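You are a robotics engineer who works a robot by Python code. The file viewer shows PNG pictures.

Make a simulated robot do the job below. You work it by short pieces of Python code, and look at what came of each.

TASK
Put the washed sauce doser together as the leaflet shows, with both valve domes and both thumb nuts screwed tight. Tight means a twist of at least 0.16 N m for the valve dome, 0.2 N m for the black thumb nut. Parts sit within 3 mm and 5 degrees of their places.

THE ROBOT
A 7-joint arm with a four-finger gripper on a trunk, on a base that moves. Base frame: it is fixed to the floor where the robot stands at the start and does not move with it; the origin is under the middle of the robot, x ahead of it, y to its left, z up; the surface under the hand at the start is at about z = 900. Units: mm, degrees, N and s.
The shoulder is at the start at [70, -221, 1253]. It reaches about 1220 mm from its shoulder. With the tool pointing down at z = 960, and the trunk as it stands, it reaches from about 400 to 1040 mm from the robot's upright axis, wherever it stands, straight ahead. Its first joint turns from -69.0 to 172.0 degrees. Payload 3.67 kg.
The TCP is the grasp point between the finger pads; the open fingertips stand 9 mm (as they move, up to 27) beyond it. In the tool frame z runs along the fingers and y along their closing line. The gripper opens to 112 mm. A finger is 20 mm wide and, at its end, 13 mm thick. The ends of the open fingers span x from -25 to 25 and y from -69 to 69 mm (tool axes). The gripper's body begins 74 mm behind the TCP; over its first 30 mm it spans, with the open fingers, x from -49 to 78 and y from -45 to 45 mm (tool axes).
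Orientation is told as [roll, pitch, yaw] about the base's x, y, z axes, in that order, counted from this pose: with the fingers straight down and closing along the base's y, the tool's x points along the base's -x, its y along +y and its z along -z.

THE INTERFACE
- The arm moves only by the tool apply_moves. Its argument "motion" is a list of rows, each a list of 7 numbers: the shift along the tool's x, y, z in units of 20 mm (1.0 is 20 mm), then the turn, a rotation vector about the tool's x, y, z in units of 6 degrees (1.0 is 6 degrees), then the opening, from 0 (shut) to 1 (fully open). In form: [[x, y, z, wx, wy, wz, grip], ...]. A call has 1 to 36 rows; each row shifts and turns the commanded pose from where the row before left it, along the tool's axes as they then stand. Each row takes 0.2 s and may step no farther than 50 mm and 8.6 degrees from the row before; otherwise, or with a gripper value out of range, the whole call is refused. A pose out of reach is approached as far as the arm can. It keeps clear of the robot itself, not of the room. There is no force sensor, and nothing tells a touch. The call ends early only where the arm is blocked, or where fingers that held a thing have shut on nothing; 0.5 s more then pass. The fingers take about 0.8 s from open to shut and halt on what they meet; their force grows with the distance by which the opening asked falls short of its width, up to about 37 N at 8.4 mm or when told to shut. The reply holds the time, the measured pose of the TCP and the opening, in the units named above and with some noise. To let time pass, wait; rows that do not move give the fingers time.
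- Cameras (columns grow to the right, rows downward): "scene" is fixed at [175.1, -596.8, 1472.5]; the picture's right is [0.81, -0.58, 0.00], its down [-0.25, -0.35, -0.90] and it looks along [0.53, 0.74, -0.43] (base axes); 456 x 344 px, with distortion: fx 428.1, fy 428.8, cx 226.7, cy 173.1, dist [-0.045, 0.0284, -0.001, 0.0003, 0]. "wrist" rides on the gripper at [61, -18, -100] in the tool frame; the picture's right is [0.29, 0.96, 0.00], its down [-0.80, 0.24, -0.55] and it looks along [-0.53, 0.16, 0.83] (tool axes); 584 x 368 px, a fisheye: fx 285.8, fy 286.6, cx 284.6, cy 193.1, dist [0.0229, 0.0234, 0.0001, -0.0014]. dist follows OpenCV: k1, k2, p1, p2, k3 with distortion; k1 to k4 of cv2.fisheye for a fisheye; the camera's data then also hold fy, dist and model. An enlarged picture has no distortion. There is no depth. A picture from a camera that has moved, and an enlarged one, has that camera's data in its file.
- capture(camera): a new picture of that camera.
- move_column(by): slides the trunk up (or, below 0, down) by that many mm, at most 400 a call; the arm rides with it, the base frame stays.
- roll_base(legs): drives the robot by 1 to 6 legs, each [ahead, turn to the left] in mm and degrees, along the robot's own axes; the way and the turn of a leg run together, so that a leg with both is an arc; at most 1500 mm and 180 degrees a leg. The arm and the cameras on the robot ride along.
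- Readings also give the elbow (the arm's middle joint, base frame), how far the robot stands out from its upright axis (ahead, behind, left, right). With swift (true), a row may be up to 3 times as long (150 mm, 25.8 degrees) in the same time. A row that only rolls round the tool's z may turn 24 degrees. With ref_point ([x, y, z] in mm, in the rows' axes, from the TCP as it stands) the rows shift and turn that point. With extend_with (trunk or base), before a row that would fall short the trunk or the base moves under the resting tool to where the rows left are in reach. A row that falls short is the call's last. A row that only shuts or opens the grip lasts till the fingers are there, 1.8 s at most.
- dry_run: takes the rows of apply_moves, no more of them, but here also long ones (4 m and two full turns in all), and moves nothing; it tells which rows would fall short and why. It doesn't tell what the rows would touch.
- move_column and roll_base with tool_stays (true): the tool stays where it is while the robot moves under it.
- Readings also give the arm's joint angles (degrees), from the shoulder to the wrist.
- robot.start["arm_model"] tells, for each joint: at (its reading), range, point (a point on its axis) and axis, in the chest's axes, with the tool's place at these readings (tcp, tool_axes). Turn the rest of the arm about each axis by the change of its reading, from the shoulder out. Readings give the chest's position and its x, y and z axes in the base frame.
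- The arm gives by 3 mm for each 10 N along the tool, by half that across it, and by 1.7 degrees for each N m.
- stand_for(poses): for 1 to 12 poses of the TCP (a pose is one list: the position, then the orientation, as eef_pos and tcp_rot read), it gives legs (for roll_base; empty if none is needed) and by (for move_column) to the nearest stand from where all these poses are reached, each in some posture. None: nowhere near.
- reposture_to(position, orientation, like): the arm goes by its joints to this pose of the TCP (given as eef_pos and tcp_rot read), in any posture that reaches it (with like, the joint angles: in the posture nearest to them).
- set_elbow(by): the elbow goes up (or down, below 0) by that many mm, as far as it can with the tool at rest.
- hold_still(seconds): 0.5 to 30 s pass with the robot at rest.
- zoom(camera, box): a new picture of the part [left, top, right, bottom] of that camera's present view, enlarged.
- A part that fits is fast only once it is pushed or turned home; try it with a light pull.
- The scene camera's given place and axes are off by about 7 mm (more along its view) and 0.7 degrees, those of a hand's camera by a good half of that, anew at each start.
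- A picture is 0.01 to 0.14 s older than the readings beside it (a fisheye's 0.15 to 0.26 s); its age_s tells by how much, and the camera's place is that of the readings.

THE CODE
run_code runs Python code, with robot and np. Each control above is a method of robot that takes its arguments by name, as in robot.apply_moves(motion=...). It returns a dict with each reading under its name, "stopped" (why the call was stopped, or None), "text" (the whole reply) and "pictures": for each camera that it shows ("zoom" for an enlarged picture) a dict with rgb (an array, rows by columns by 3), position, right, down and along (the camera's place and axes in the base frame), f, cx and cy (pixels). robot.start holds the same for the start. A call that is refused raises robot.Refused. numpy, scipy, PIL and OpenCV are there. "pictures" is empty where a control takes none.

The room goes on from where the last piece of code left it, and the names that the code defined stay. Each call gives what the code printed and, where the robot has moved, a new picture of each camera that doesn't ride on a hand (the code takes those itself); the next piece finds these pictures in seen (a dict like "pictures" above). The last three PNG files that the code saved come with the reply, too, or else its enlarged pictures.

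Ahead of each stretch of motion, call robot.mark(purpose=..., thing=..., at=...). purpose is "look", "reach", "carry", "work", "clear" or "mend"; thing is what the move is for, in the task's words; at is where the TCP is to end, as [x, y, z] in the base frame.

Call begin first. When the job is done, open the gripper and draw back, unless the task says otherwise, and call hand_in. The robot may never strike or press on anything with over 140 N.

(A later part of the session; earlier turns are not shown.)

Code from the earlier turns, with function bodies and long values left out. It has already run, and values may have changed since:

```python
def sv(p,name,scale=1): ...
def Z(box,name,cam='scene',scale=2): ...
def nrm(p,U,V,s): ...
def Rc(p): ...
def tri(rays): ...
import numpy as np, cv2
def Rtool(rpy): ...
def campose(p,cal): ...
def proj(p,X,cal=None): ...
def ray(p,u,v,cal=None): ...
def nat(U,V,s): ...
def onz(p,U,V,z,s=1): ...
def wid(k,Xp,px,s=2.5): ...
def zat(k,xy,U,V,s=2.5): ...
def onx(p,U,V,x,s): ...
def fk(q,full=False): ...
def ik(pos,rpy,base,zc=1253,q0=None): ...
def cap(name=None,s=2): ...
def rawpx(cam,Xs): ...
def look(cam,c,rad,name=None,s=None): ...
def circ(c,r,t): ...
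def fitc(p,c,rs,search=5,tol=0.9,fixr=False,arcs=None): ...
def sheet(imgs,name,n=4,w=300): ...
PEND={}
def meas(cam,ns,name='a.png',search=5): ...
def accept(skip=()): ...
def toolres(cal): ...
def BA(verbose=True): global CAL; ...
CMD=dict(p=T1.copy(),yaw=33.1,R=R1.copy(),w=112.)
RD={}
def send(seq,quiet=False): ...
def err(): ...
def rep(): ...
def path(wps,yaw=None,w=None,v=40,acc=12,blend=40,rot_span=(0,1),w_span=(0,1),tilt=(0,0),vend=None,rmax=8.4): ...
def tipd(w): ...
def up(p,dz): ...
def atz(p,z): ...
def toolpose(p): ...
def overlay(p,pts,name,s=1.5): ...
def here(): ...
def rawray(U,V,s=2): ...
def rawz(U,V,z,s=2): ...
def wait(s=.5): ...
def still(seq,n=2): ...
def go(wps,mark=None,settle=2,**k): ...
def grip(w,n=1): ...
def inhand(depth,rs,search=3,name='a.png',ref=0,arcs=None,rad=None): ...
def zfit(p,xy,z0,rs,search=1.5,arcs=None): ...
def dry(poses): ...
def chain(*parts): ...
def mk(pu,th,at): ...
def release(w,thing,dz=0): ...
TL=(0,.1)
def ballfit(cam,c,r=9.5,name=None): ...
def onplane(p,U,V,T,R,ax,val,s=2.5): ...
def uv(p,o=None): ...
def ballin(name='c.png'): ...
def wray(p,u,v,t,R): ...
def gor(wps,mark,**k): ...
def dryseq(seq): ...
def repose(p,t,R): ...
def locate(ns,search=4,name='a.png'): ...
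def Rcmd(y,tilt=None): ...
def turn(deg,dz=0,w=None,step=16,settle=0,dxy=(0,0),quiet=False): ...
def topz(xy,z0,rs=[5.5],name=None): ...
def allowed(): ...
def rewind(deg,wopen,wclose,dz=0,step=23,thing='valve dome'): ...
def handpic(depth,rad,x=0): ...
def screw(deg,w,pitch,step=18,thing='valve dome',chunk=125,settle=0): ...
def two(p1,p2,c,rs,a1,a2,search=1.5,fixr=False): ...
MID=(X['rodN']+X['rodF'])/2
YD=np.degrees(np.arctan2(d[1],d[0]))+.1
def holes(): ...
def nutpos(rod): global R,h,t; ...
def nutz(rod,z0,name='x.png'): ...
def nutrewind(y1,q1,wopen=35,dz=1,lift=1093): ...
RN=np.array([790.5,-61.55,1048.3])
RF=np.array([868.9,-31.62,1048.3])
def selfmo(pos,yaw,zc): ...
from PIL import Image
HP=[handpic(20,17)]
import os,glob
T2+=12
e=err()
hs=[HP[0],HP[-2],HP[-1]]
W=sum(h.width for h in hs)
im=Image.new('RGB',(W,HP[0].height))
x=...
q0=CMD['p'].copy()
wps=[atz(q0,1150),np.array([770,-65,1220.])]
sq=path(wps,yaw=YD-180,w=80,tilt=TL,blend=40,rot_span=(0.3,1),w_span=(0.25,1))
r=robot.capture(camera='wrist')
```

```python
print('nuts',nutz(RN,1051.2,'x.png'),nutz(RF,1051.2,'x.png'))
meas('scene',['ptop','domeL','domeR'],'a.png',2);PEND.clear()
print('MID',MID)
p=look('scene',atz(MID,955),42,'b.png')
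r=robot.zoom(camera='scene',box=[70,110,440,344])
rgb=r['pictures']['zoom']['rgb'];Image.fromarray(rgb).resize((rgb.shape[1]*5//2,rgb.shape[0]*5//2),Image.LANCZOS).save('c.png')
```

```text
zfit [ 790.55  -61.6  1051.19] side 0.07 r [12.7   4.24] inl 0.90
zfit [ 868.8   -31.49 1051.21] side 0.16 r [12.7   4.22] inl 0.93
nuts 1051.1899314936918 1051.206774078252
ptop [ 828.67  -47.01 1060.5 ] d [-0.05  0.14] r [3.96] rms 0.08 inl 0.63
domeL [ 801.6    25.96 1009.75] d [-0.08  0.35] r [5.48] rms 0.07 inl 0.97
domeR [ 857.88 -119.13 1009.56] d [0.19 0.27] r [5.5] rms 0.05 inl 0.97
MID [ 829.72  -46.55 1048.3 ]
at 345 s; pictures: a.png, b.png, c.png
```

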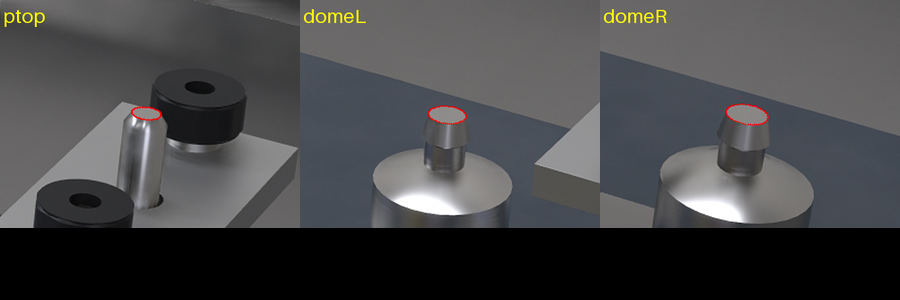

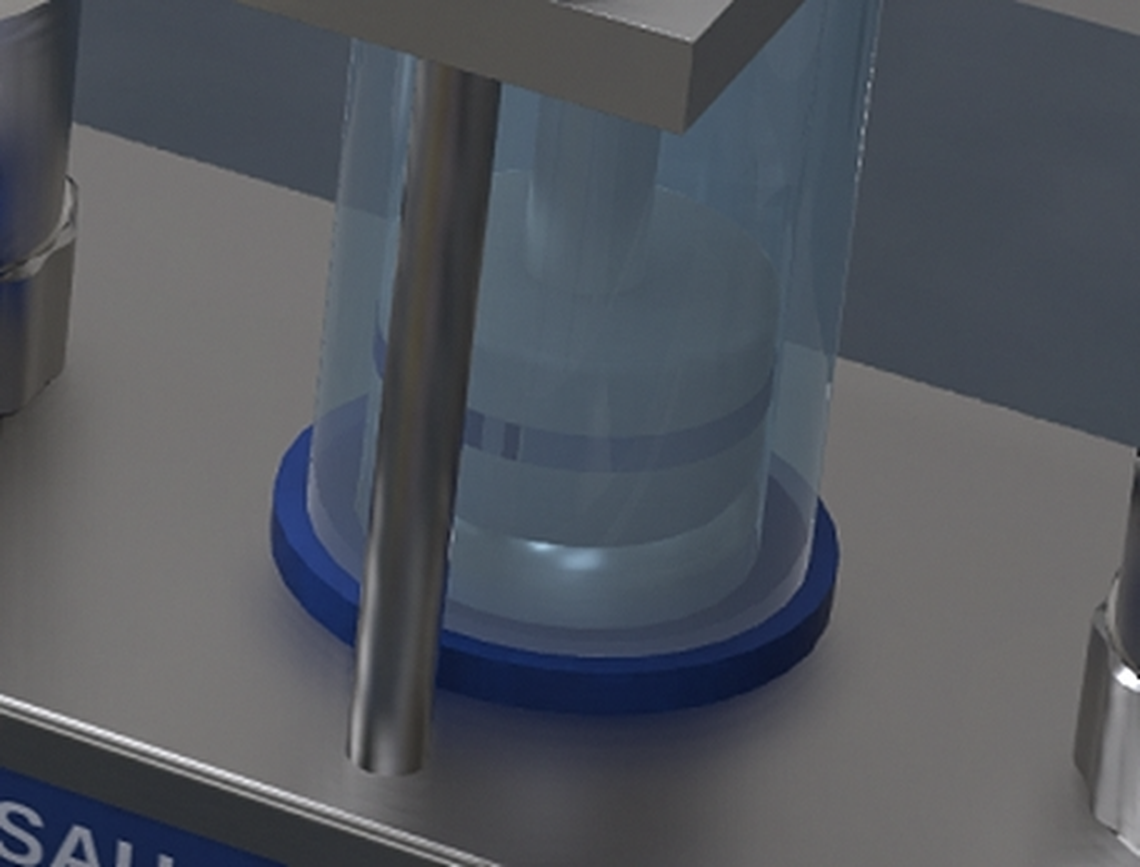

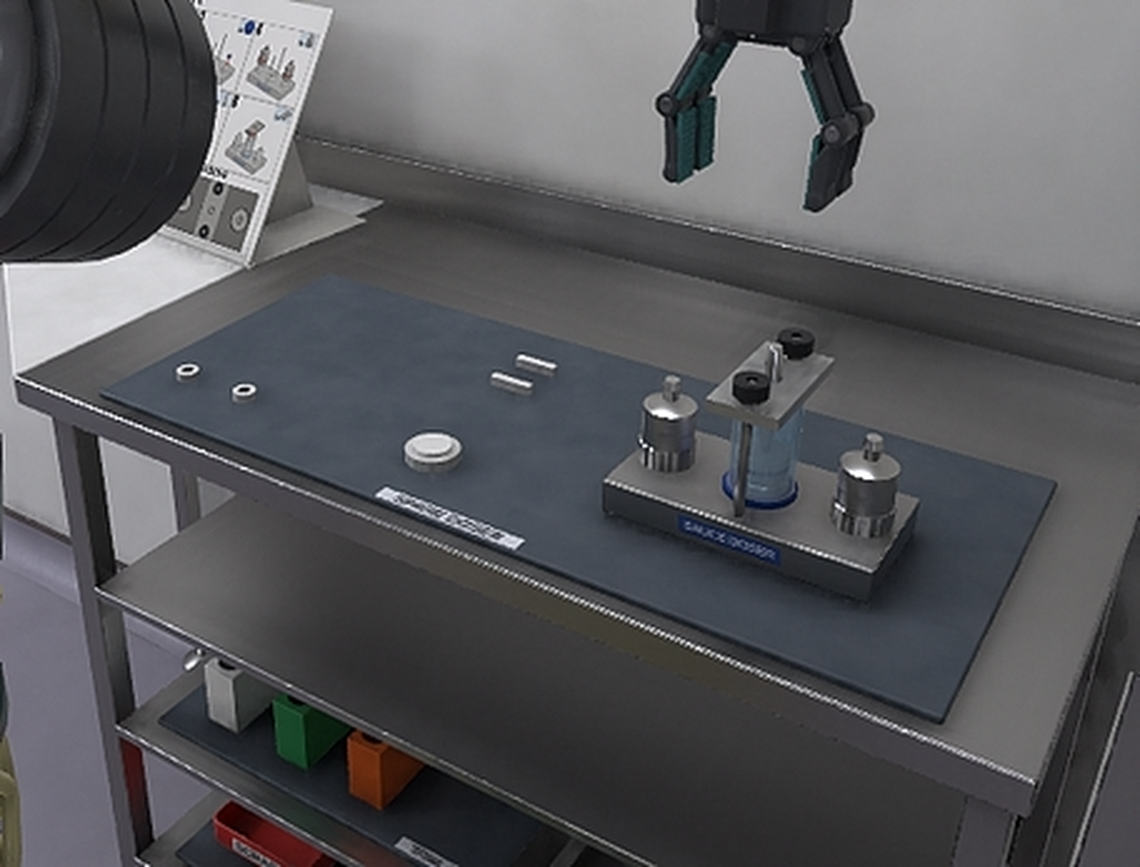

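Request:
hand_in()

```text
Handed in.
```

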